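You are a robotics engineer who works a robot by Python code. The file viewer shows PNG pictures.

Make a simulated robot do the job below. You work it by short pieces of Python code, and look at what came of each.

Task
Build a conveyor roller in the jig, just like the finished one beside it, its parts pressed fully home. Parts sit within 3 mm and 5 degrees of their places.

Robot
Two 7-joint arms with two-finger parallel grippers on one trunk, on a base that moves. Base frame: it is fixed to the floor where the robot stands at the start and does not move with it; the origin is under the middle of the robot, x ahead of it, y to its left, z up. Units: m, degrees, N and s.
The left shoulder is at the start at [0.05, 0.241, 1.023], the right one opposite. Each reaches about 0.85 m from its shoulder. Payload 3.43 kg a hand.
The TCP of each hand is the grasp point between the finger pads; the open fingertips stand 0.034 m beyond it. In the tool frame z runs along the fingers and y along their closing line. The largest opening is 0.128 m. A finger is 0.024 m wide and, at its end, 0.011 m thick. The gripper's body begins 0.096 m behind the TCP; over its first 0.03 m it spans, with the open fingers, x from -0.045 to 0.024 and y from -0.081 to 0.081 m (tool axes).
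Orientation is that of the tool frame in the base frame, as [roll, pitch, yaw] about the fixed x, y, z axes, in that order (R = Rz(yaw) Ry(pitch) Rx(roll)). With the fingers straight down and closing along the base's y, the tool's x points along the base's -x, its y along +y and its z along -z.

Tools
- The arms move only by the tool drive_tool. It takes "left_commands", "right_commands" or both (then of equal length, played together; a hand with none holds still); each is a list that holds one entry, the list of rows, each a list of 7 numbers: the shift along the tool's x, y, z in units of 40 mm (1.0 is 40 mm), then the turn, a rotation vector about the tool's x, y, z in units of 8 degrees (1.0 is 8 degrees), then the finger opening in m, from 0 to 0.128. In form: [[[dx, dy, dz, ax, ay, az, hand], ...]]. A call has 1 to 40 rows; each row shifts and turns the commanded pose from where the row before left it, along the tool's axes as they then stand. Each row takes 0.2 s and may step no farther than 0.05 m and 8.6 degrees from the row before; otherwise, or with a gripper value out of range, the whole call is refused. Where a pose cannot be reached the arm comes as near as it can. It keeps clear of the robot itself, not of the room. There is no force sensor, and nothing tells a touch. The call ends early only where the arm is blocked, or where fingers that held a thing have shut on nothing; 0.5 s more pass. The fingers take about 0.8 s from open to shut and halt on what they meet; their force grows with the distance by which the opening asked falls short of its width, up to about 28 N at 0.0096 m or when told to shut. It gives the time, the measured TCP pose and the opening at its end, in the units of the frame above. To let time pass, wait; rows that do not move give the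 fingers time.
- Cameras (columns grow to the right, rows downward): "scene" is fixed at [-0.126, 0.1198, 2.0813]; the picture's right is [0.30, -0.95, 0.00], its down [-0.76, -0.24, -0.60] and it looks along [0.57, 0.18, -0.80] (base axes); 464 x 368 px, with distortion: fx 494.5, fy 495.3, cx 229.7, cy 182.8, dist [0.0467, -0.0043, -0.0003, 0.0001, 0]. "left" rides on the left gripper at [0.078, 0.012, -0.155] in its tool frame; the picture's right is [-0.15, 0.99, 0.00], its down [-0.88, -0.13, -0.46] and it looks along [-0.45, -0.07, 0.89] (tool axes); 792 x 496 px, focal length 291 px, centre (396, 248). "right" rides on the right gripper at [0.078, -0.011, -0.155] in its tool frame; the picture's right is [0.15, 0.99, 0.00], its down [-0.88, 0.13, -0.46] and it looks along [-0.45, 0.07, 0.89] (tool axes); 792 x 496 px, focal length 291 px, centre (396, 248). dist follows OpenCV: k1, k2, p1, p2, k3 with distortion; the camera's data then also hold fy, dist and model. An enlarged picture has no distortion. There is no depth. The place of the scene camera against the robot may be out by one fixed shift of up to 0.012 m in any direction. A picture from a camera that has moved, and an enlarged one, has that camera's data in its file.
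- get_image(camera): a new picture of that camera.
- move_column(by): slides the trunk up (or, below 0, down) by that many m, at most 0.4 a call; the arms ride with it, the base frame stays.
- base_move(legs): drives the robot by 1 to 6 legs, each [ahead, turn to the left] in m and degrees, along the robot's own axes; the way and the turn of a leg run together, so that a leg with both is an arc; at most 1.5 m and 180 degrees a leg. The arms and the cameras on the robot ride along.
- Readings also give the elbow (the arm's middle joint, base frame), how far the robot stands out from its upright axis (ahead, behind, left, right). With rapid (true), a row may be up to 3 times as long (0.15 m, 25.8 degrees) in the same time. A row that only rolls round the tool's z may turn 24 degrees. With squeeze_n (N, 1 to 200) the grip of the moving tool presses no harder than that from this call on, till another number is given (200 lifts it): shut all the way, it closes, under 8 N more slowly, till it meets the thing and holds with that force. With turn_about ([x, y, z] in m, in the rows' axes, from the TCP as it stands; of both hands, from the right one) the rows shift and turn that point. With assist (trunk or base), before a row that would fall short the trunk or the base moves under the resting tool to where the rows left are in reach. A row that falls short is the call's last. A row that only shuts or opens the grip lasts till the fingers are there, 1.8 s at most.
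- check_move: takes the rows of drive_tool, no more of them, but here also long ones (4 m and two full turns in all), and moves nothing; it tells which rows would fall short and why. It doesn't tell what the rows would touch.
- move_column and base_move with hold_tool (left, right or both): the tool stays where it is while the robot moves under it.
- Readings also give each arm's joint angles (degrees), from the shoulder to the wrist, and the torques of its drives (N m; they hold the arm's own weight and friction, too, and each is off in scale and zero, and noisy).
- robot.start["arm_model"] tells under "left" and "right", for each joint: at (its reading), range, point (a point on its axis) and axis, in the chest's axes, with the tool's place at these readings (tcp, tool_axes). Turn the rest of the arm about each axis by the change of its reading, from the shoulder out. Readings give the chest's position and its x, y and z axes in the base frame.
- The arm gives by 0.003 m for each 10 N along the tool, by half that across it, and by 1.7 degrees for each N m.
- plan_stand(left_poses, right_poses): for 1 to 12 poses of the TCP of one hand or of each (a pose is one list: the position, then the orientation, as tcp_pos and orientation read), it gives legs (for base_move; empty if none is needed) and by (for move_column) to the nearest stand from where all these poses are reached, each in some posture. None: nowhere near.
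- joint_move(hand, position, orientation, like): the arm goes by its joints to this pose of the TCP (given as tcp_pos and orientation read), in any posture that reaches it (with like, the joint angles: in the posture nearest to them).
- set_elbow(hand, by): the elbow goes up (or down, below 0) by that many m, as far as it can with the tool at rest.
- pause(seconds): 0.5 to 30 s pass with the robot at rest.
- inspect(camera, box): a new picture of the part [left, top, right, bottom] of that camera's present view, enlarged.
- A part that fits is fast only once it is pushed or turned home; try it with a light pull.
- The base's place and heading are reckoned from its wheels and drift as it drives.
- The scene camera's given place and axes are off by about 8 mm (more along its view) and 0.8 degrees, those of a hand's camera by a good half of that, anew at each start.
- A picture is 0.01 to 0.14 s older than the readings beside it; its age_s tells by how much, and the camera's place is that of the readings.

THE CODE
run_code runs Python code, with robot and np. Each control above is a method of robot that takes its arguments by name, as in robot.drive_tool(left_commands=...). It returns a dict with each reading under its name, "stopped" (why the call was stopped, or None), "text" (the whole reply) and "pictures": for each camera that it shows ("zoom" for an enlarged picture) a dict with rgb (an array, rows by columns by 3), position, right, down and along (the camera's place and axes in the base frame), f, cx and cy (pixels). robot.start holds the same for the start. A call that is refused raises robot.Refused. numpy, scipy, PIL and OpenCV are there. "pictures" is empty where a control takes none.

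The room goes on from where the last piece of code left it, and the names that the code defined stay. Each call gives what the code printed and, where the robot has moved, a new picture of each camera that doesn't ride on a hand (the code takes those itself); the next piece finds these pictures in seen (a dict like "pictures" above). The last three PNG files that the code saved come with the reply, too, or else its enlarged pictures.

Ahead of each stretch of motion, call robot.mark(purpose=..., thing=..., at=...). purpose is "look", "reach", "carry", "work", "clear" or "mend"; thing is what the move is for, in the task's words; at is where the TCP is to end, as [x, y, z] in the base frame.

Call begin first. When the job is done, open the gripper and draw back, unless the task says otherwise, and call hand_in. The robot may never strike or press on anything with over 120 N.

Request:
begin()

```text
The code runs in /workdir/runs/start0.
time_s: 0.0
left_tcp_pos: [0.3032, 0.4316, 1.0741]
left_orientation: [179.9, 0.1, -179.9]
left_opening: 0.1279
left_joint angles: [12.4, 124.0, 14.7, 98.8, 129.6, -108.9, 16.5]
left_joint torques: [4.51, 9.11, 3.96, -2.89, 0.07, -0.11, 0.01]
left_elbow: [0.0355, 0.4952, 1.2021]
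right_tcp_pos: [0.3692, 0.0465, 1.1167]
right_orientation: [179.9, -0.1, 180.0]
right_opening: 0.1283
right_joint angles: [127.6, -2.2, -76.2, 62.7, -58.9, 115.2, -103.2]
right_joint torques: [10.07, 4.33, 3.42, -2.66, 0.14, 0.03, 0.02]
right_elbow: [0.2929, -0.2096, 1.2129]
trunk travel left (down, up): [-0.194, 0.207]
robot x, y, heading: [0.0017, 0.001, 0.1]
stands out: [0.415, 0.28, 0.565, 0.294]
chest position: [-0.0008, -0.0006, 1.0229]
chest axes: [[1.0, 0.0, 0.0], [0.0, 1.0, 0.0], [0.0, 0.0, 1.0]]
at 0 s; pictures: scene
```

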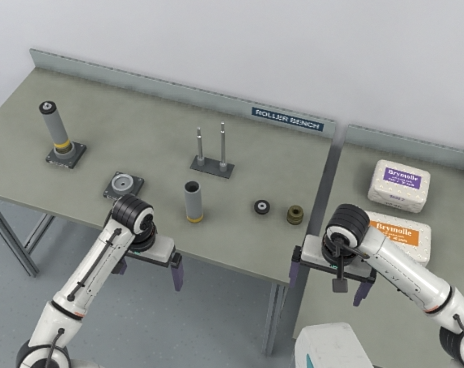

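```python
from PIL import Image
import json
print(robot.start.keys())
print({k:v for k,v in robot.start['pictures']['scene'].items() if k!='rgb'})
def save(p,n): Image.fromarray(np.asarray(p['rgb']).astype('uint8')).save(n)
Z={}
for n,b in dict(a=[20,90,110,180],b=[160,110,250,235],c=[240,185,320,235]).items():
    r=robot.inspect(camera='scene',box=b)
    p=r['pictures']['zoom']; Z[n]=p; save(p,n+'.png'); print(p['rgb'].shape,{k:v for k,v in p.items() if k!='rgb'})
print(r['text'])
print(robot.start['arm_model'])
```

```text
dict_keys(['stopped', 'text', 'time_s', 'left_tcp_pos', 'left_orientation', 'left_opening', 'left_joint angles', 'left_joint torques', 'left_elbow', 'right_tcp_pos', 'right_orientation', 'right_opening', 'right_joint angles', 'right_joint torques', 'right_elbow', 'trunk travel left (down, up)', 'robot x, y, heading', 'stands out', 'chest position', 'chest axes', 'pictures', 'arm_model'])
{'position': array([-0.126 ,  0.1198,  2.0813]), 'right': array([ 0.2968, -0.9549,  0.    ]), 'down': array([-0.7637, -0.2374, -0.6004]), 'along': array([ 0.5733,  0.1782, -0.7997]), 'f': 494.5, 'cx': 229.7, 'cy': 182.8, 'fy': 495.3, 'dist': array([ 0.0467, -0.0043, -0.0003,  0.0001,  0.    ]), 'model': 'radial', 'age_s': 0.054}
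(374, 464, 3) {'position': array([-0.126 ,  0.1198,  2.0813]), 'right': array([ 0.2968, -0.9549,  0.    ]), 'down': array([-0.7637, -0.2374, -0.6004]), 'along': array([ 0.5733,  0.1782, -0.7997]), 'f': 2065.7, 'cx': 915.3, 'cy': 385.1, 'age_s': 0.054}
(374, 464, 3) {'position': array([-0.126 ,  0.1198,  2.0813]), 'right': array([ 0.2968, -0.9549,  0.    ]), 'down': array([-0.7637, -0.2374, -0.6004]), 'along': array([ 0.5733,  0.1782, -0.7997]), 'f': 1481.8, 'cx': 305.8, 'cy': 217.5, 'age_s': 0.054}
(374, 464, 3) {'position': array([-0.126 ,  0.1198,  2.0813]), 'right': array([ 0.2968, -0.9549,  0.    ]), 'down': array([-0.7637, -0.2374, -0.6004]), 'along': array([ 0.5733,  0.1782, -0.7997]), 'f': 2875.5, 'cx': -60.1, 'cy': 28.9, 'age_s': 0.054}
5.81 times; it has an f, cx and cy of its own
{'left': {'at': [12.41, 124.04, 14.66, 98.78, 129.59, -108.86, 16.46], 'range': [[-66.0, 170.0], [-23.0, 147.0], [-147.0, 147.0], [2.0, 144.0], [-164.0, 164.0], [-115.0, 115.0], [-172.0, 172.0]], 'point': [[0.05, 0.1768, 0.0], [0.05, 0.2412, 0.0], [0.0388, 0.3182, 0.0508], [0.0307, 0.4952, 0.1777], [0.1182, 0.4856, 0.2209], [0.3034, 0.4312, 0.2871], [0.3034, 0.4312, 0.2321]], 'axis': [[0.0, -1.0, 0.0], [0.9766, 0.0, 0.2149], [0.1203, -0.8287, -0.5466], [0.4195, 0.5415, -0.7286], [-0.9076, 0.2665, -0.3245], [-0.2815, -0.9595, -0.0005], [-0.0014, -0.0001, 1.0]], 'slides': [False, False, False, False, False, False, False], 'tcp': [0.3037, 0.4312, 0.0511], 'tool_axes': [[-1.0, -0.002, -0.0014], [-0.002, 1.0, 0.0001], [0.0014, 0.0001, -1.0]]}, 'right': {'at': [127.65, -2.24, -76.24, 62.72, -58.95, 115.16, -103.22], 'range': [[-66.0, 170.0], [-23.0, 147.0], [-147.0, 147.0], [2.0, 144.0], [-164.0, 164.0], [-115.0, 115.0], [-172.0, 172.0]], 'point': [[0.05, -0.1767, 0.0], [0.05, -0.2411, 0.0],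 [0.1236, -0.2375, 0.0568], [0.2918, -0.2096, 0.1925], [0.3273, -0.1333, 0.2428], [0.3694, 0.0464, 0.3298], [0.3695, 0.0464, 0.2748]], 'axis': [[0.0, -1.0, 0.0], [0.6108, 0.0, -0.7918], [0.7912, 0.0391, 0.6103], [-0.5859, -0.2377, 0.7747], [0.2067, 0.8805, 0.4265], [-0.9735, 0.2286, -0.0002], [0.0005, 0.0014, -1.0]], 'slides': [False, False, False, False, False, False, False], 'tcp': [0.3696, 0.0467, 0.0938], 'tool_axes': [[-1.0, 0.0, -0.0005], [0.0, 1.0, 0.0014], [0.0005, 0.0014, -1.0]]}}
at 0 s; pictures: a.png, b.png, c.png
```

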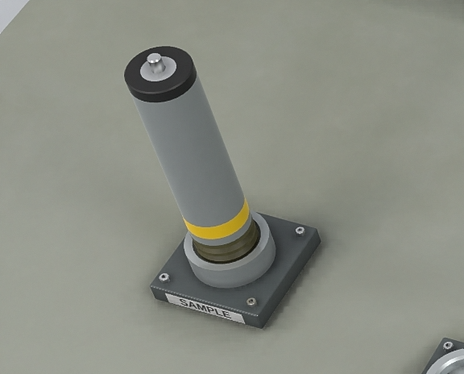

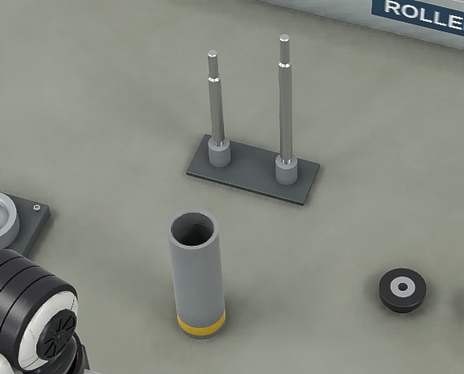

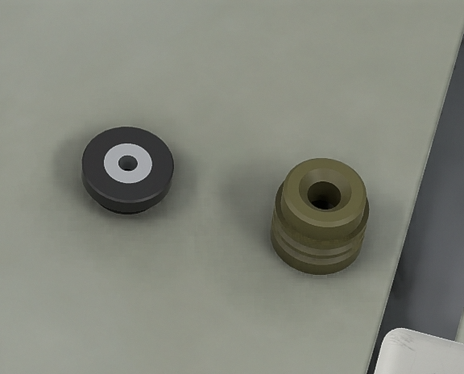

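```python
def zoom(cam,b,n=None):
    r=robot.inspect(camera=cam,box=b); p=r['pictures']['zoom']
    if n: Z[n]=p; save(p,n+'.png')
    return p
def img(cam,n=None):
    r=robot.get_image(camera=cam); p=r['pictures'][cam]
    if n: Z[n]=p; save(p,n+'.png')
    return p
zoom('scene',[85,155,162,217],'jig')
l=img('left','l0'); r_=img('right','r0')
for p in (l,r_): print({k:v for k,v in p.items() if k!='rgb'})
```

```text
{'position': array([0.2252, 0.4431, 1.2282]), 'right': array([1.443e-01, 9.895e-01, 7.000e-04]), 'down': array([ 0.8807, -0.1288,  0.4557]), 'along': array([ 0.451 , -0.0651, -0.8901]), 'f': 291.4, 'cx': 396.0, 'cy': 248.0, 'age_s': 0.045}
{'position': array([0.2918, 0.0356, 1.2732]), 'right': array([-0.1459,  0.9893,  0.0016]), 'down': array([0.8795, 0.1289, 0.4582]), 'along': array([ 0.453 ,  0.0683, -0.8889]), 'f': 291.4, 'cx': 396.0, 'cy': 248.0, 'age_s': 0.019}
at 0 s; pictures: jig.png, l0.png, r0.png
```

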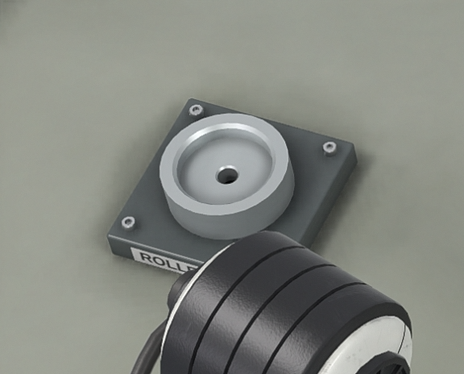

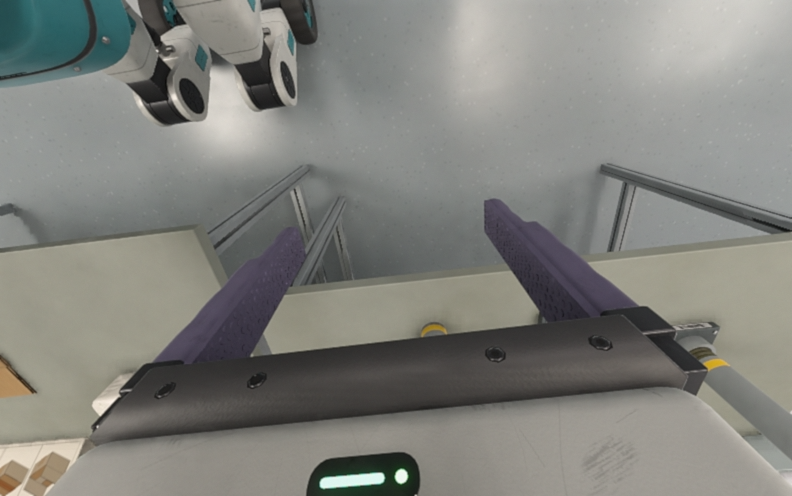

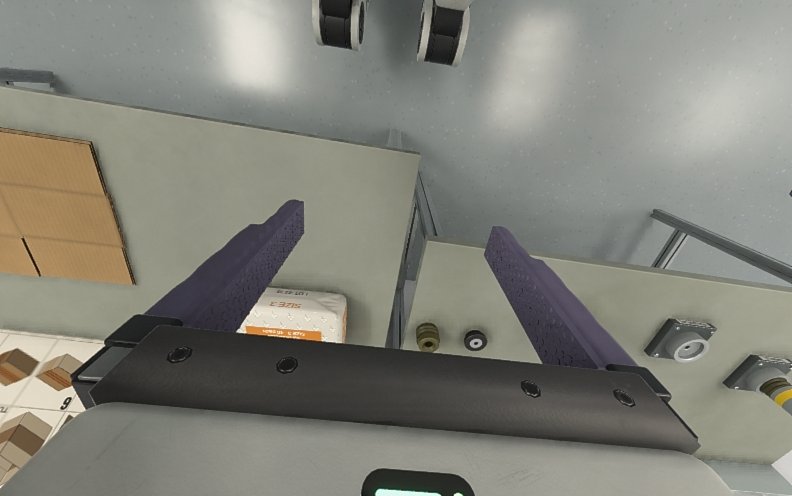

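```python
p=zoom('right',[390,295,522,378],'r_parts');print(p['rgb'].shape)
zoom('right',[620,300,752,383],'r_jig')
zoom('right',[660,340,792,423],'r_sample')
```

```text
(496, 792, 3)
at 0 s; pictures: r_parts.png, r_jig.png, r_sample.png
```

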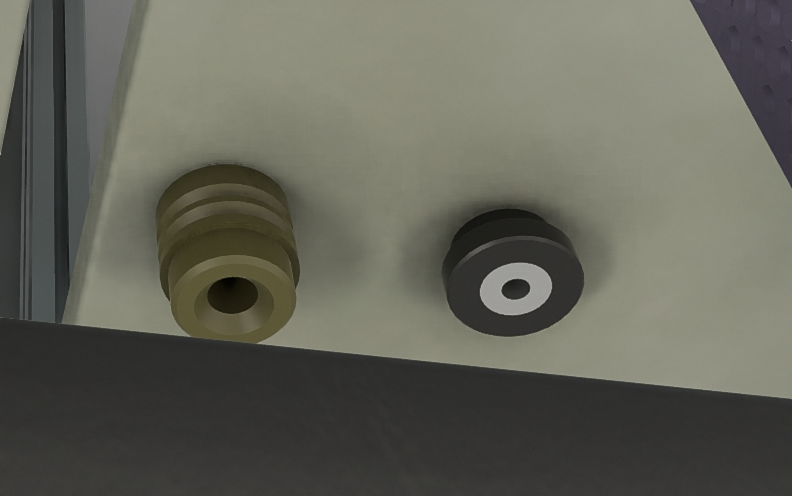

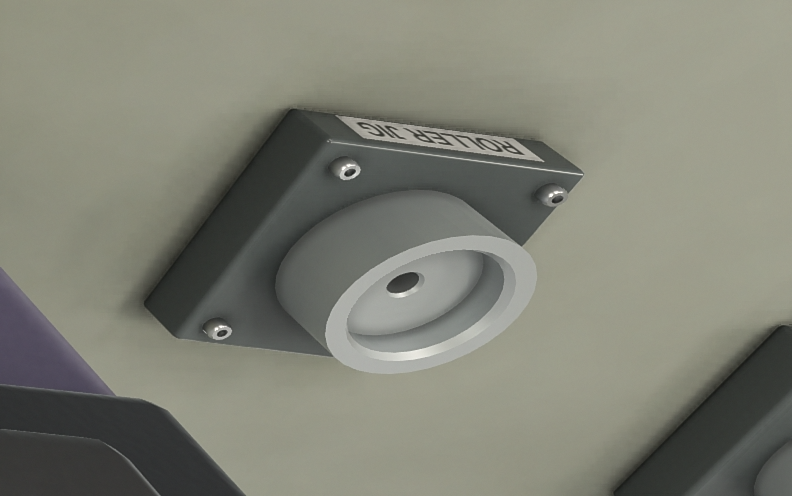

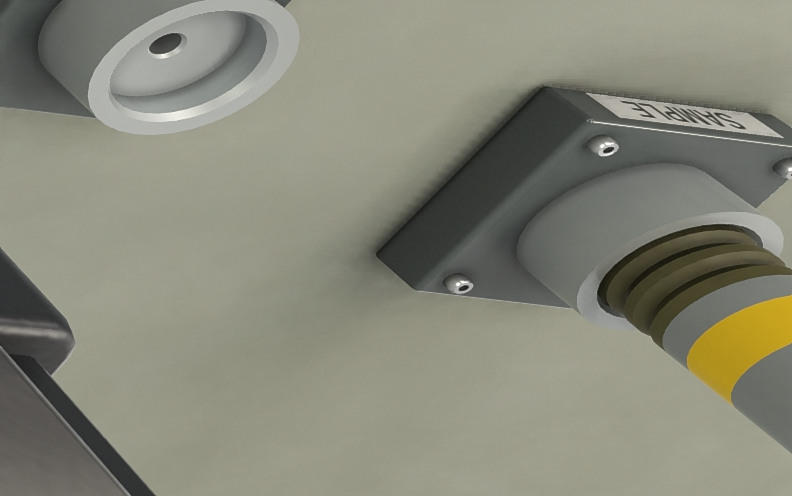

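```python
def ray(p,u,v):
    d=p['along']+p['right']*(u-p['cx'])/p['f']+p['down']*(v-p['cy'])/p.get('fy',p['f'])
    return np.array(p['position']),d/np.linalg.norm(d)
def tri(*obs):
    A=np.zeros((3,3));b=np.zeros(3);R=[]
    for p,u,v in obs:
        o,d=ray(p,u,v);M=np.eye(3)-np.outer(d,d);A+=M;b+=M@o;R.append((o,M))
    x=np.linalg.solve(A,b)
    return x,[round(float(np.linalg.norm(M@(x-o))),4) for o,M in R]
def onz(p,u,v,z):
    o,d=ray(p,u,v);return o+d*(z-o[2])/d[2]
def proj(p,X):
    X=np.asarray(X)-p['position'];z=X@p['along']
    return np.stack([p['cx']+p['f']*(X@p['right'])/z,p['cy']+p.get('fy',p['f'])*(X@p['down'])/z],-1)
np.set_printoptions(precision=4,suppress=True,linewidth=160)
print('cap',tri((Z['c'],128,163),(Z['r_parts'],515.5,289)))
print('head',tri((Z['c'],323,188),(Z['r_parts'],233,304)))
print('jighole',tri((Z['jig'],227,175),(Z['r_jig'],403,284)))
print('screw b-',tri((Z['jig'],330,147),(Z['r_jig'],222,332)))
print('screw f+',tri((Z['jig'],128,222),(Z['r_jig'],558,198)))
print('s screw b-',tri((Z['a'],301,230),(Z['r_sample'],463,287)))
print('s screw f-',tri((Z['a'],251,301),(Z['r_sample'],608,148)))
zoom('left',[370,290,502,373],'l_tube')
zoom('left',[660,300,792,383],'l_sample')
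zoom('scene',[25,90,102,152],'s_top')
```

```text
cap (array([0.7383, 0.2809, 0.8003]), [0.002, 0.002])
head (array([0.7412, 0.175 , 0.8191]), [0.003, 0.003])
jighole (array([0.6741, 0.7259, 0.8153]), [0.0013, 0.0013])
screw b- (array([0.7124, 0.6847, 0.808 ]), [0.0012, 0.0012])
screw f+ (array([0.6338, 0.7655, 0.8089]), [0.0019, 0.0019])
s screw b- (array([0.7822, 0.9264, 0.8129]), [0.0029, 0.0029])
s screw f- (array([0.704 , 0.9298, 0.8118]), [0.0029, 0.0029])
at 0 s; pictures: l_tube.png, l_sample.png, s_top.png
```

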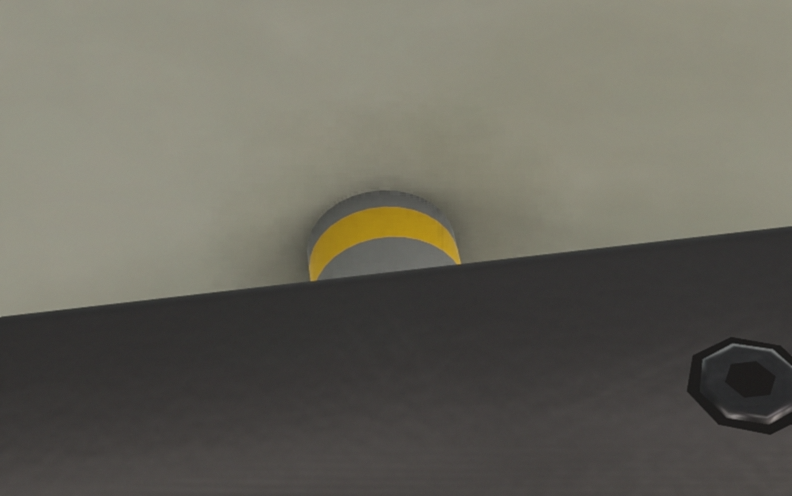

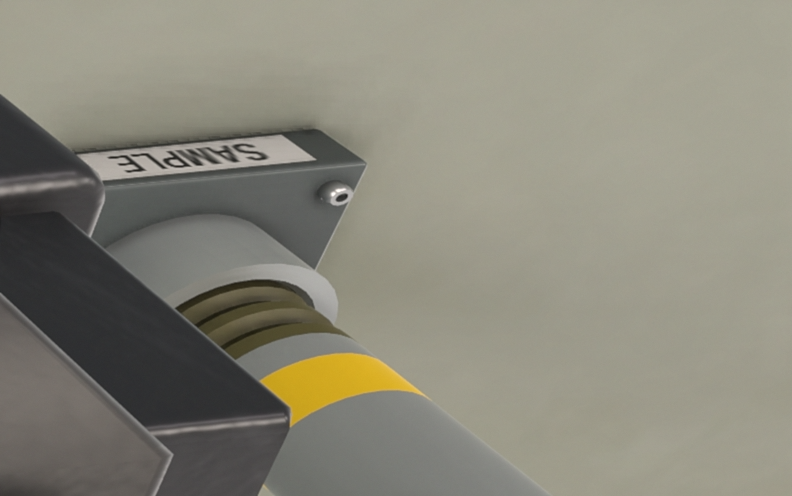

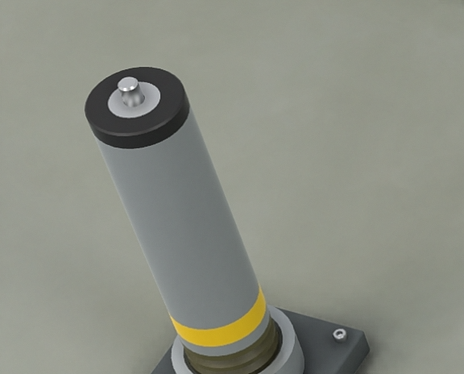

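```python
def up(n,s=2,box=None):
    im=Image.fromarray(np.asarray(Z[n]['rgb']).astype('uint8'))
    if box: im=im.crop(box)
    im.resize((im.width*s,im.height*s),Image.BICUBIC).save(n+'_up.png')
zoom('scene',[175,118,252,180],'shafts')
zoom('scene',[155,170,232,232],'tube')
zoom('scene',[25,115,102,177],'s_bot')
up('shafts');up('tube');up('s_bot')
```

```text
at 0 s; pictures: shafts_up.png, tube_up.png, s_bot_up.png
```

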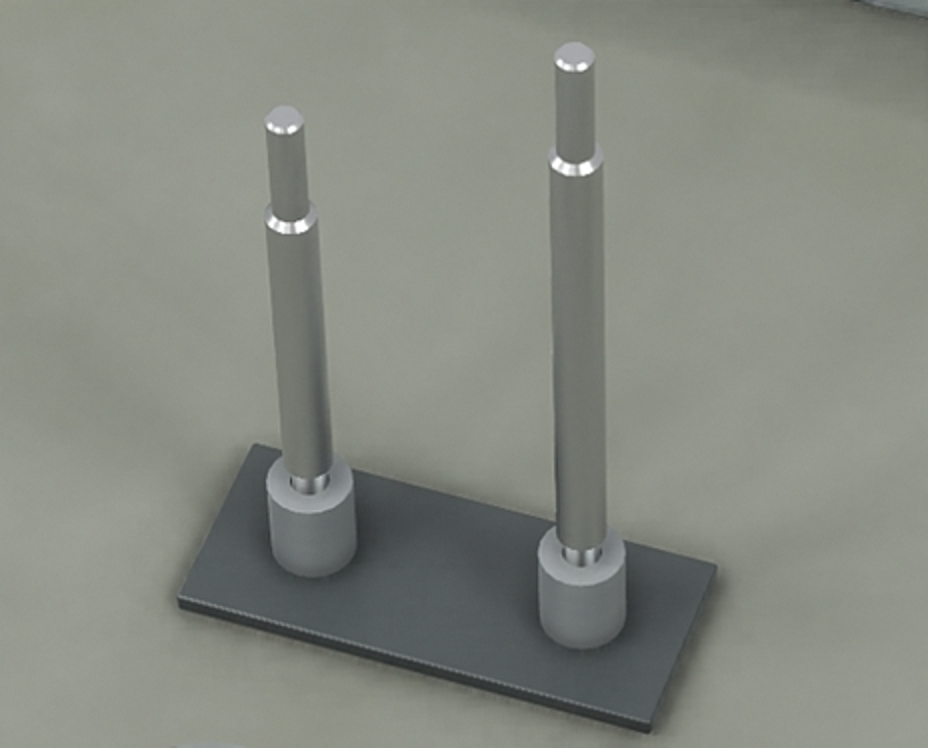

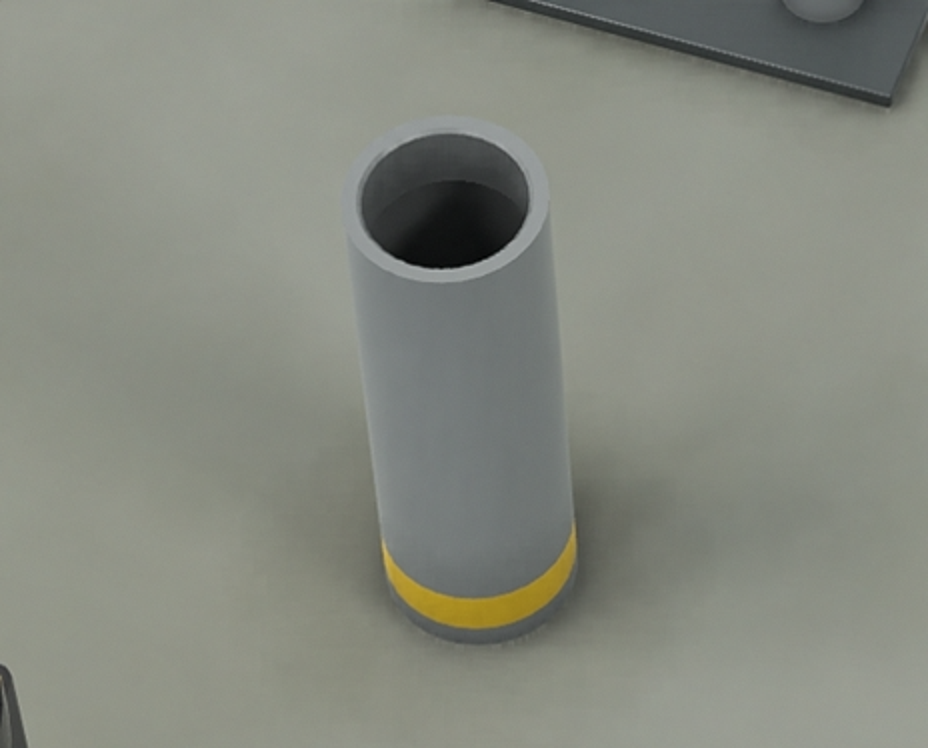

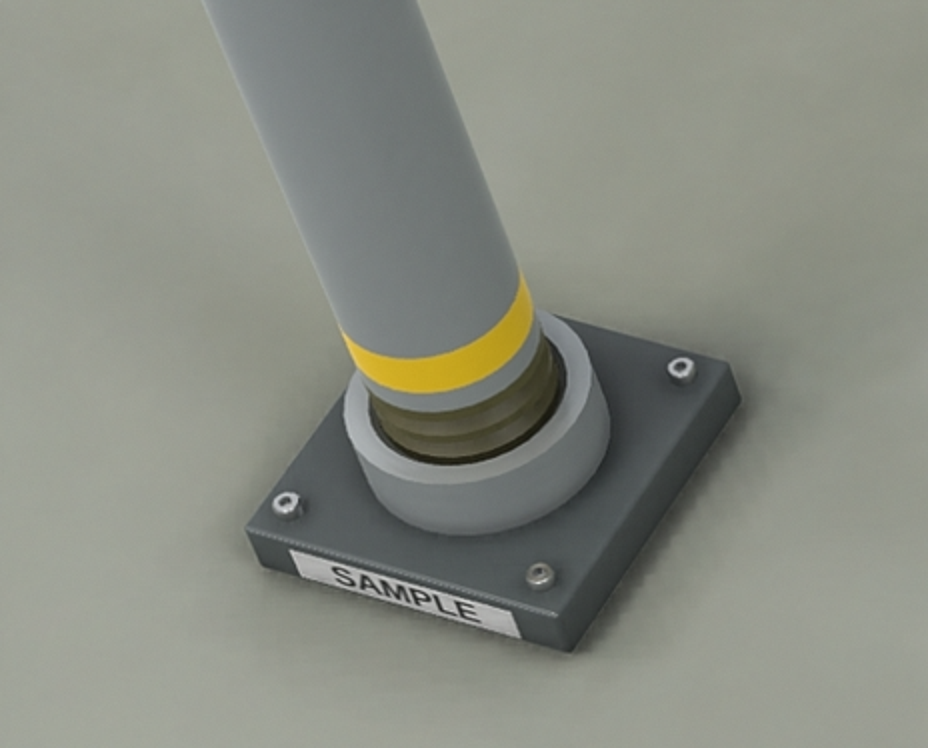

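```python
def height(p,u,v,xy):
    o,d=ray(p,u,v); t=((np.array(xy[:2])-o[:2])@d[:2])/(d[:2]@d[:2]); X=o+t*d
    return X[2], np.linalg.norm(X[:2]-xy[:2])
zt=0.78
# table from plate corners
print('sample corner f- bottom',tri((Z['s_bot'],570/2,653/2),(Z['r_sample'],545,86)))
print('sample corner f- top',tri((Z['s_bot'],558/2,615/2),(Z['r_sample'],590,121)))
print('sample corner b- top',tri((Z['s_bot'],728/2,363/2),(Z['r_sample'],416,290)))
print('sample corner f+ top',tri((Z['s_bot'],246/2,528/2),(Z['l_sample'],366,163)))
print('sample screw f+',tri((Z['s_bot'],285/2,501/2),(Z['l_sample'],341,197)))
print('jig corner f+ top',tri((Z['jig'],108,236),(Z['r_jig'],583,175)))
print('jig corner b- top',tri((Z['jig'],353,144),(Z['r_jig'],178,338)))
for zt in (0.775,0.785):
    print('zt',zt)
    c=onz(Z['s_bot'],570/2,653/2,zt); zp=height(Z['s_bot'],558/2,615/2,c)[0]; print('plate top',zp-zt)
    a=onz(Z['s_bot'],246/2,528/2,zp);b=onz(Z['s_bot'],728/2,363/2,zp); S=(a+b)/2; print('sample',S,a-b)
    print('sample cap top',height(Z['s_top'],134.5,100,S)[0]-zt,'shaft top',height(Z['s_top'],128,83,S)[0]-zt,height(Z['s_top'],128,83,S)[1])
    T=onz(Z['tube'],482/2,566/2,zt); print('tube',T,height(Z['tube'],446/2,199/2,T)[0]-zt)
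    h=height(Z['tube'],446/2,199/2,T)[0]; print(' OD',np.linalg.norm(onz(Z['tube'],342/2,199/2,h)-onz(Z['tube'],550/2,199/2,h)),'ID',np.linalg.norm(onz(Z['tube'],362/2,199/2,h)-onz(Z['tube'],529/2,199/2,h)))
    for nm,b,t,sh,bt in (('short',(314,541),(284,118),(292,218),(309,479)),('long',(583,612),(574,55),(576,160),(581,551))):
        B=onz(Z['shafts'],b[0]/2,b[1]/2,zt+0.006); print(nm,B,[height(Z['shafts'],q[0]/2,q[1]/2,B)[0]-zt for q in (t,sh,bt)])
    a=onz(Z['jig'],108,236,zp);b=onz(Z['jig'],353,144,zp); J=(a+b)/2; print('jig',J,'floor',height(Z['jig'],227,175,J)[0]-zt,'rim',height(Z['jig'],224,163.5,J)[0]-zt)
```

```text
sample corner f- bottom (array([0.6947, 0.921 , 0.7914]), [0.0028, 0.0028])
sample corner f- top (array([0.695 , 0.9201, 0.808 ]), [0.0027, 0.0027])
sample corner b- top (array([0.7915, 0.9184, 0.8078]), [0.0025, 0.0025])
sample corner f+ top (array([0.7249, 1.038 , 0.7756]), [0.0042, 0.0042])
sample screw f+ (array([0.7338, 1.0285, 0.7808]), [0.0045, 0.0045])
jig corner f+ top (array([0.6252, 0.7737, 0.8048]), [0.0016, 0.0016])
jig corner b- top (array([0.7209, 0.6755, 0.804 ]), [0.0009, 0.0009])
zt 0.775
plate top 0.01638999342149583
sample [0.7587 0.979  0.7914] [-0.0952  0.1003  0.    ]
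sample cap top 0.2290729080629269 shaft top 0.2408748093901648 0.0005643118134261503
tube [0.6501 0.4749 0.775 ] 0.16077211460820873
 OD 0.04969243380991937 ID 0.03989729060700261
short [0.8577 0.5273 0.781 ] [np.float64(0.17856630937344586), np.float64(0.14036177554436857), np.float64(0.03322269465207983)]
long [0.8558 0.4473 0.781 ] [np.float64(0.22846027189332652), np.float64(0.1902423540262438), np.float64(0.032938374792527925)]
jig [0.6827 0.7309 0.7914] floor 0.029548024309346776 rim 0.03967851319779048
zt 0.785
plate top 0.016264524590281604
sample [0.7519 0.9724 0.8013] [-0.0945  0.0995  0.    ]
sample cap top 0.2273193069907159 shaft top 0.23903086229232995 0.0005599918883444293
tube [0.6442 0.4722 0.785 ] 0.15954137041002936
 OD 0.04931202782500073 ID 0.03959186849411115
short [0.8501 0.5241 0.791 ] [np.float64(0.1772391824844709), np.float64(0.13932846188179526), np.float64(0.03301333762176284)]
long [0.8483 0.4448 0.791 ] [np.float64(0.22674943384138968), np.float64(0.18882543213109437), np.float64(0.03273120433346055)]
jig [0.6765 0.7262 0.8013] floor 0.029321827996789396 rim 0.03937476587177169
at 0 s; pictures: none, as the robot has not moved
```

```python
zt=0.785
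for n,pts in (('r0',[(420,153),(0,86),(427,240),(792,291),(392,345),(402,345)]),('l0',[(197,229),(0,251),(290,293),(792,240)])):
    for q in pts: print(n,q,onz(Z[n],*q,zt))
print('legs floor',onz(Z['l0'],306,168,0),onz(Z['l0'],342,200,0),onz(Z['l0'],604,168,0))
print('wheels',onz(Z['l0'],170,124,0.05),onz(Z['l0'],270,110,0.05),onz(Z['l0'],310,40,0.05),onz(Z['r0'],340,50,0.05),onz(Z['r0'],440,65,0.05))
O=[180,0,180]
poses=[[0.741,0.175,0.83]+O,[0.738,0.281,0.82]+O,[0.644,0.472,0.93]+O,[0.848,0.445,0.99]+O,[0.848,0.445,1.06]+O,[0.675,0.726,0.85]+O,[0.675,0.726,1.19]+O]
print(robot.plan_stand(left_poses=poses)['text'])
print(robot.plan_stand(right_poses=poses)['text'])
print(robot.plan_stand(left_poses=poses[2:],right_poses=poses[:2]+[poses[5],[0.675,0.726,1.07]+O])['text'])
img('scene','sc0');up('sc0',2)
```

```text
r0 (420, 153) [0.3643 0.0863 0.785 ]
r0 (0, 86) [ 0.361  -0.5387  0.785 ]
r0 (427, 240) [0.5157 0.1277 0.785 ]
r0 (792, 291) [0.521  0.8889 0.785 ]
r0 (392, 345) [0.7875 0.1003 0.785 ]
r0 (402, 345) [0.7843 0.1228 0.785 ]
l0 (197, 229) [0.3673 0.0904 0.785 ]
l0 (0, 251) [ 0.3572 -0.2625  0.785 ]
l0 (290, 293) [0.5141 0.2026 0.785 ]
l0 (792, 240) [0.5314 1.0738 0.785 ]
legs floor [0.4243 0.0375 0.    ] [0.5804 0.154  0.    ] [0.6031 1.262  0.    ]
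wheels [ 0.1864 -0.4018  0.05  ] [ 0.1949 -0.017   0.05  ] [0.0117 0.1861 0.05  ] [ 0.173  -0.1778  0.05  ] [0.1656 0.1778 0.05  ]
legs: [[0.0, 51.3], [0.4802, 0.0], [0.0, -81.3]]
by: 0.0
legs: [[0.0, 58.0], [0.7075, 0.0], [0.0, -58.0]]
by: 0.2
legs: None
by: None
at 0 s; pictures: scene, sc0.png, sc0_up.png
```

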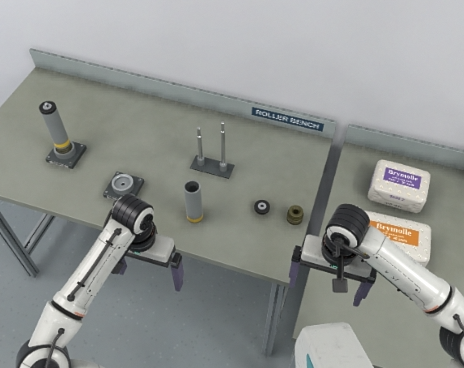

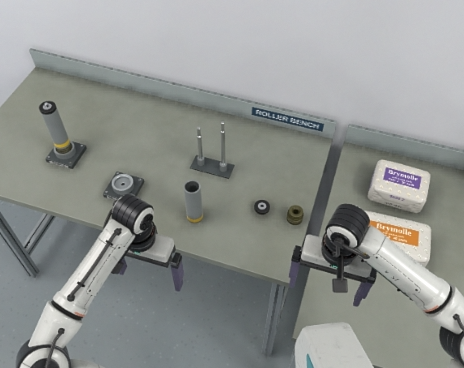

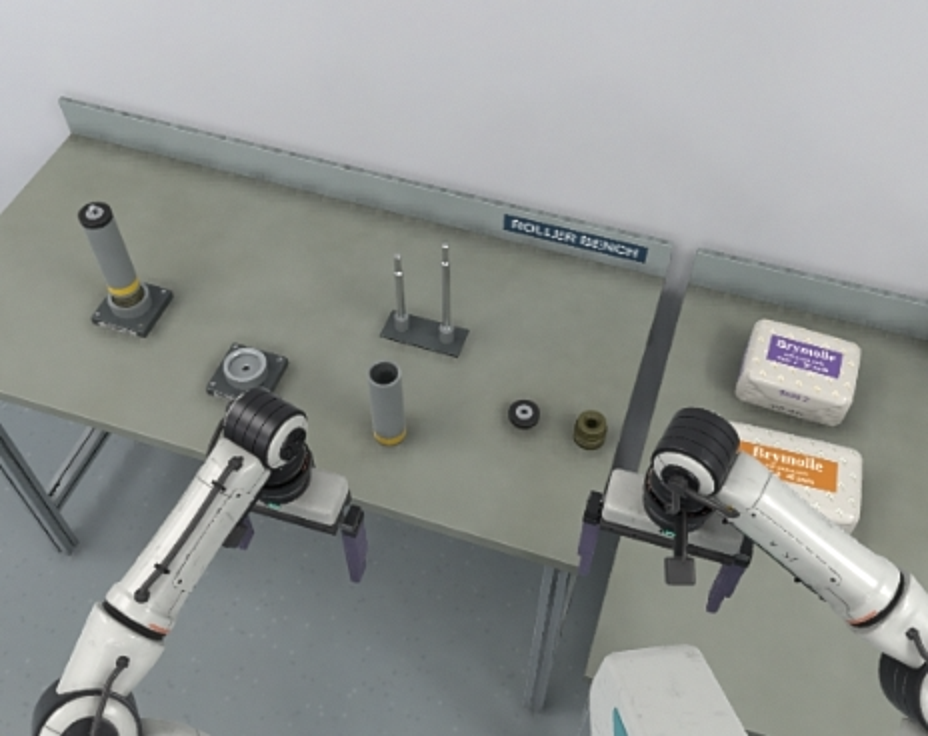

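```python
from scipy.spatial.transform import Rotation as Rot
from scipy.optimize import least_squares
AM=robot.start['arm_model']
def fk(h,q):
    m=AM[h];R=np.eye(3);t=np.zeros(3);pts=[]
    for i in range(7):
        a=np.array(m['axis'][i]);a=a/np.linalg.norm(a);p=np.array(m['point'][i])
        pts.append(R@p+t)
        Ri=Rot.from_rotvec(a*np.radians(q[i]-m['at'][i])).as_matrix()
        t=R@(p-Ri@p)+t;R=R@Ri
    return R@np.array(m['tcp'])+t,R@np.array(m['tool_axes']).T,pts
def ik(h,P,Rt,q0):
    rg=np.array(AM[h]['range']);mid=rg.mean(1);hw=(rg[:,1]-rg[:,0])/2
    def f(q):
        p,R,_=fk(h,q)
        return np.r_[(p-P)*1000,Rot.from_matrix(R@Rt.T).as_rotvec()*300,0.5*((q-mid)/hw)**3]
    s=least_squares(f,np.clip(q0,rg[:,0]+.1,rg[:,1]-.1),bounds=(rg[:,0],rg[:,1]))
    return s.x,np.linalg.norm(s.fun[:6]),np.min(np.minimum(s.x-rg[:,0],rg[:,1]-s.x))
Rd=Rot.from_euler('xyz',O,degrees=True).as_matrix()
tg=dict(head=[0.741,0.175,0.83],cap=[0.738,0.281,0.82],jig=[0.675,0.726,0.86],shaft=[0.848,0.445,0.98],shaftup=[0.848,0.445,1.10],tube=[0.644,0.472,0.91],tubeup=[0.66,0.6,1.17],jigup=[0.675,0.726,1.17],jigcap=[0.675,0.726,1.03])
for (bx,by,hd,cz) in ((0.28,0.68,0,1.15),(0.25,0.66,15,1.15),(0.20,0.62,30,1.15)):
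    Rb=Rot.from_euler('z',hd,degrees=True).as_matrix();print(bx,by,hd,cz)
    q=np.array(AM['right']['at'])
    for k,v in tg.items():
        q,e,mg=ik('right',Rb.T@(np.array(v)-[bx,by,cz]),Rb.T@Rd,q)
        print('  ',k,q.round(0),round(e,2),round(mg),Rb@fk('right',q)[2][3]+[bx,by,cz])
print(tri((Z['l0'],270,110),(Z['r0'],440,65)),tri((Z['l0'],170,124),(Z['r0'],340,50)))
```

```text
0.28 0.68 0 1.15
   head [  76.   71.  -87.   79.  -92.   79. -172.] 0.0 0 [0.4466 0.1523 1.1227]
   cap [  78.   66.  -91.   93.  -96.   78. -152.] 0.0 20 [0.4689 0.1627 1.1193]
   jig [  92.    5. -102.   92.  -88.   78.  -93.] 0.0 28 [0.6405 0.4336 1.1572]
   shaft [ 103.   33. -101.   70.  -78.   91. -144.] 0.0 24 [0.5934 0.2852 1.2092]
   shaftup [ 117.   28. -105.   59.  -69.  101. -150.] 0.0 14 [0.5856 0.3124 1.2732]
   tube [  98.   55. -100.  125.  -88.   85. -110.] 0.0 19 [0.5242 0.1976 1.1737]
   tubeup [ 134.   24.  -98.   93.  -50.   99. -111.] 0.0 16 [0.5422 0.3294 1.3488]
   jigup [ 131.    1.  -97.   72.  -49.   98. -109.] 0.0 17 [0.5649 0.4513 1.353 ]
   jigcap [116.   5. -98.  89. -64.  85. -99.] 0.0 28 [0.6105 0.4328 1.2833]
0.25 0.66 15 1.15
   head [   7.   93.  -26.   87.  -86.   71. -170.] 0.0 2 [0.4572 0.145  1.1607]
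   cap [  52.   86.  -67.  101.  -95.   76. -150.] 0.0 22 [0.4766 0.1525 1.1306]
   jig [  92.   20. -103.   99.  -89.   78.  -87.] 0.0 37 [0.6711 0.4319 1.1585]
   shaft [ 105.   53. -101.   80.  -81.   93. -139.] 0.0 22 [0.6103 0.2617 1.1991]
   shaftup [ 121.   47. -107.   70.  -72.  103. -143.] 0.0 12 [0.6048 0.2842 1.2626]
   tube [  92.   73.  -93.  132.  -90.   89. -106.] 0.0 12 [0.5433 0.1887 1.152 ]
   tubeup [ 136.   38. -100.   99.  -52.  102. -103.] 0.0 13 [0.5818 0.3193 1.3318]
   jigup [ 132.   15. -101.   79.  -51.   98. -102.] 0.0 17 [0.5986 0.4407 1.3498]
   jigcap [ 116.   20. -101.   95.  -66.   86.  -93.] 0.0 29 [0.6432 0.4273 1.2785]
0.2 0.62 30 1.15
   head [  52.  106.  -80.   88.  -78.   64. -170.] 0.0 2 [0.4705 0.1478 1.1944]
   cap [  25.  103.  -55.  102.  -83.   60. -149.] 0.0 23 [0.5046 0.1649 1.2057]
   jig [  91.   35. -101.   98.  -91.   80.  -86.] 0.0 35 [0.6745 0.4304 1.1508]
   shaft [ 105.   68.  -98.   81.  -85.   96. -137.] 0.0 19 [0.6158 0.2572 1.1814]
   shaftup [ 125.   61. -108.   71.  -78.  108. -140.] 0.0 7 [0.616  0.2791 1.2408]
   tube [  69.   87.  -69.  132.  -91.   90. -105.] 0.0 12 [0.5489 0.1868 1.1439]
   tubeup [ 138.   49. -104.  100.  -55.  107.  -98.] 0.0 8 [0.6049 0.321  1.3085]
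   jigup [ 132.   26. -106.   79.  -54.  101.  -99.] 0.0 14 [0.612  0.4402 1.3369]
   jigcap [ 116.   33. -104.   95.  -69.   89.  -91.] 0.0 26 [0.6531 0.4261 1.2629]
(array([0.205 , 0.1331, 0.4342]), [0.0002, 0.0002]) (array([ 0.2063, -0.1073,  0.4588]), [0.0065, 0.0065])
at 0 s; pictures: none, as the robot has not moved
```

```python
robot.mark(purpose='reach',thing='roller parts and jig on the bench',at=[0.64,0.715,1.267])
r=robot.move_column(by=0.15); print(r['stopped'])
r=robot.base_move(legs=[[0,80],[0.528,0],[0.253,-80]]); print(r['text'])
ST=r
img('left','l1');img('right','r1')
print({k:v for k,v in img('scene').items() if k!='rgb'})
```

```text
None
time_s: 12.4
left_tcp_pos: [0.586, 1.0884, 1.2239]
left_orientation: [179.9, 0.1, -179.9]
left_opening: 0.1279
left_joint angles: [12.3, 124.1, 14.8, 98.7, 129.6, -108.9, 16.4]
left_joint torques: [4.6, 9.3, 3.76, -2.86, 0.04, -0.06, -0.03]
left_elbow: [0.3158, 1.1519, 1.3468]
right_tcp_pos: [0.6524, 0.7045, 1.2677]
right_orientation: [179.9, 0.0, 180.0]
right_opening: 0.1283
right_joint angles: [127.6, -2.3, -76.0, 62.7, -59.1, 115.3, -103.2]
right_joint torques: [9.6, 4.0, 3.12, -3.0, 0.01, 0.02, 0.02]
right_elbow: [0.5751, 0.4466, 1.3664]
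trunk travel left (down, up): [-0.344, 0.057]
robot x, y, heading: [0.2825, 0.6598, -0.0]
stands out: [0.414, 0.28, 0.565, 0.294]
chest position: [0.2835, 0.6572, 1.1721]
chest axes: [[1.0, -0.0001, 0.0003], [0.0001, 1.0, -0.0001], [-0.0003, 0.0001, 1.0]]
{'position': array([-0.126 ,  0.1198,  2.0813]), 'right': array([ 0.2968, -0.9549,  0.    ]), 'down': array([-0.7637, -0.2374, -0.6004]), 'along': array([ 0.5733,  0.1782, -0.7997]), 'f': 494.5, 'cx': 229.7, 'cy': 182.8, 'fy': 495.3, 'dist': array([ 0.0467, -0.0043, -0.0003,  0.0001,  0.    ]), 'model': 'radial', 'age_s': 0.04}
at 12 s; pictures: scene, l1.png, r1.png
```

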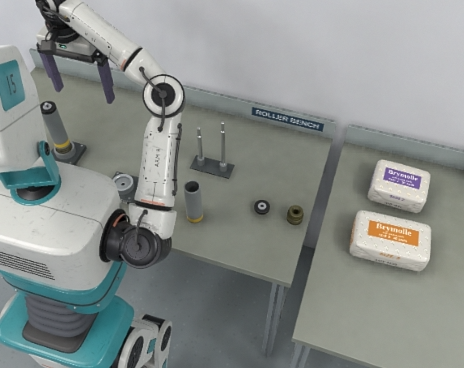

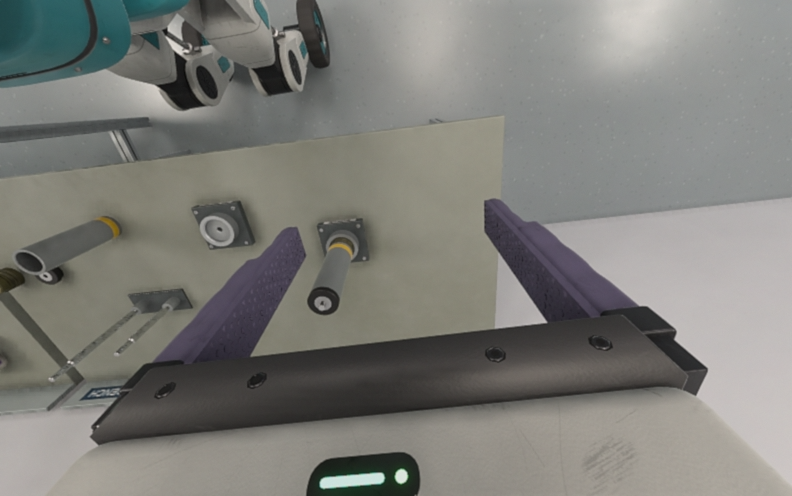

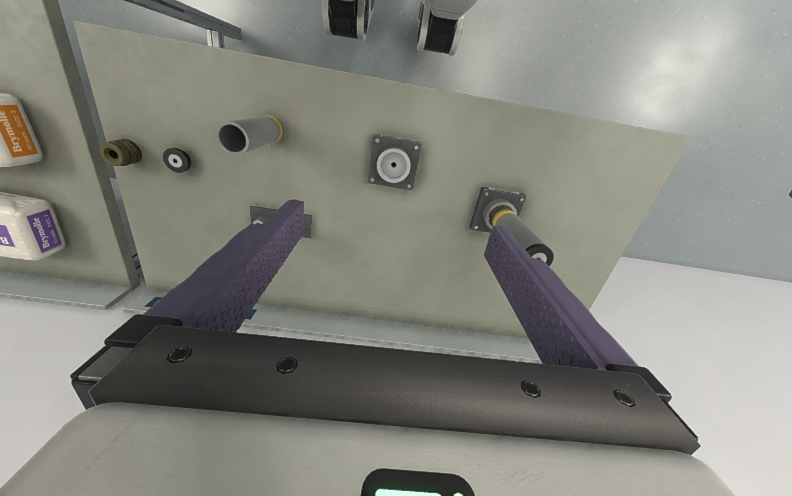

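```python
def zat(cam,u,v,n,w=132):
    h=w*496/792
    if cam=='scene': W,H=464,368; h=w*0.8
    else: W,H=792,496
    l=int(round(min(max(u-w/2,0),W-w)));t=int(round(min(max(v-h/2,0),H-h-1)))
    return zoom(cam,[l,t,l+w,t+int(round(h))],n)
zat('right',148,157,'r1_parts');zat('right',252,133,'r1_tube');zat('right',394,163,'r1_jig')
```

```text
at 12 s; pictures: r1_parts.png, r1_tube.png, r1_jig.png
```

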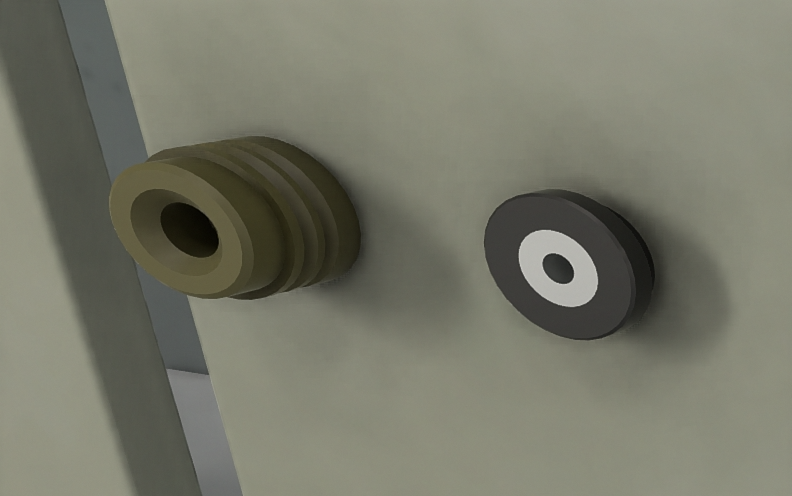

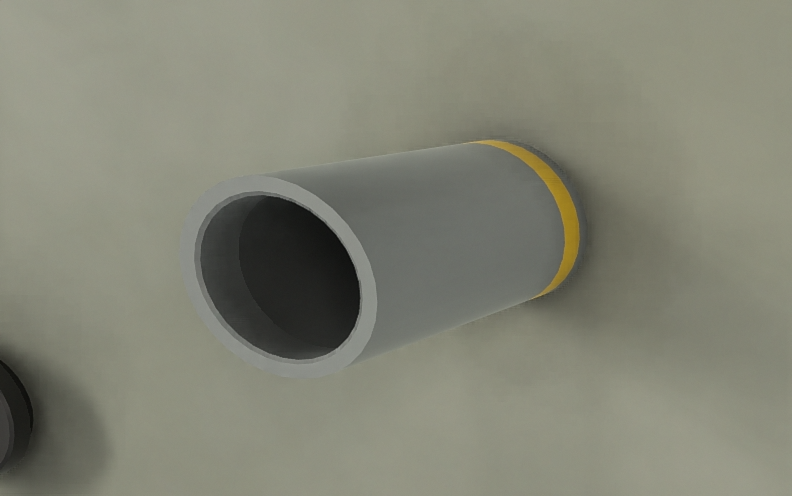

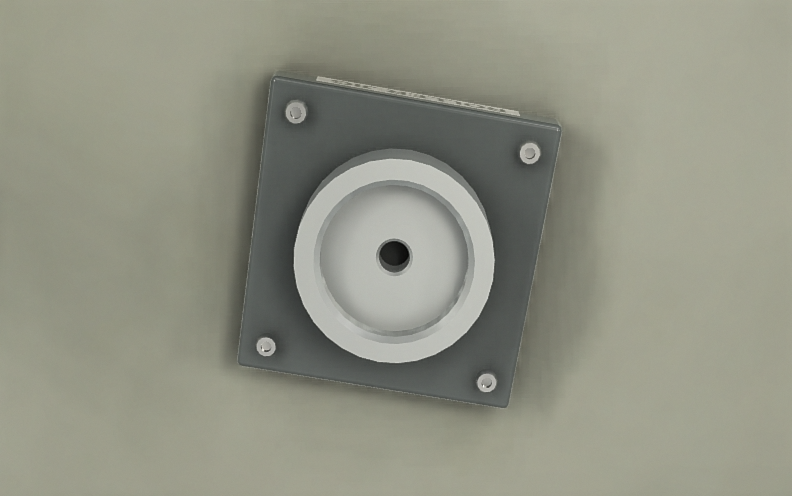

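```python
zat('right',512,226,'r1_sample',140);zat('left',222,226,'l1_jig');zat('left',340,266,'l1_sample',170)
```

```text
at 12 s; pictures: r1_sample.png, l1_jig.png, l1_sample.png
```

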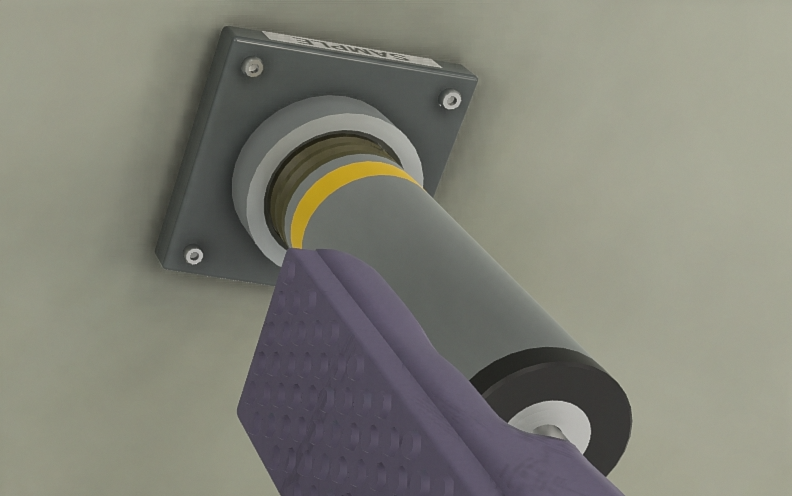

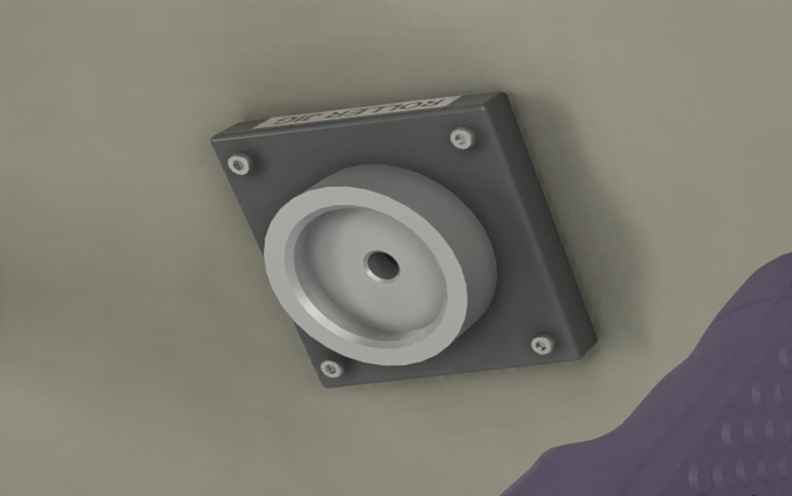

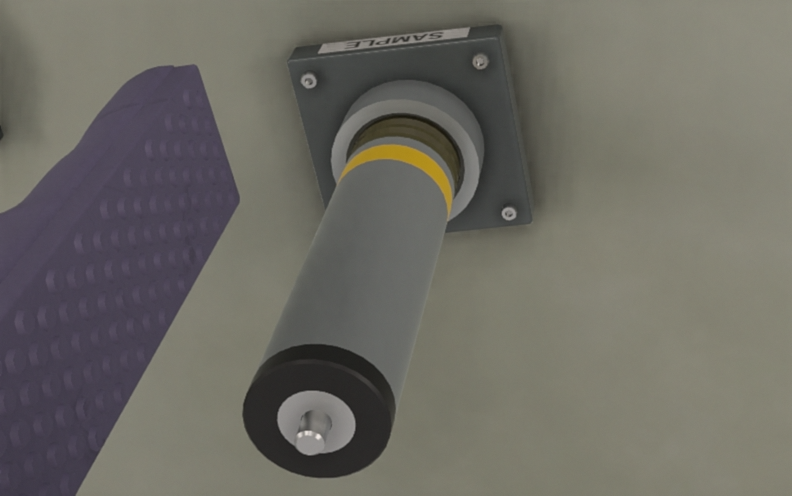

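```python
zat('left',120,335,'l1_shafts',170);zat('left',66,255,'l1_tube');zat('left',326,296,'l1_stop')
```

```text
at 12 s; pictures: l1_shafts.png, l1_tube.png, l1_stop.png
```

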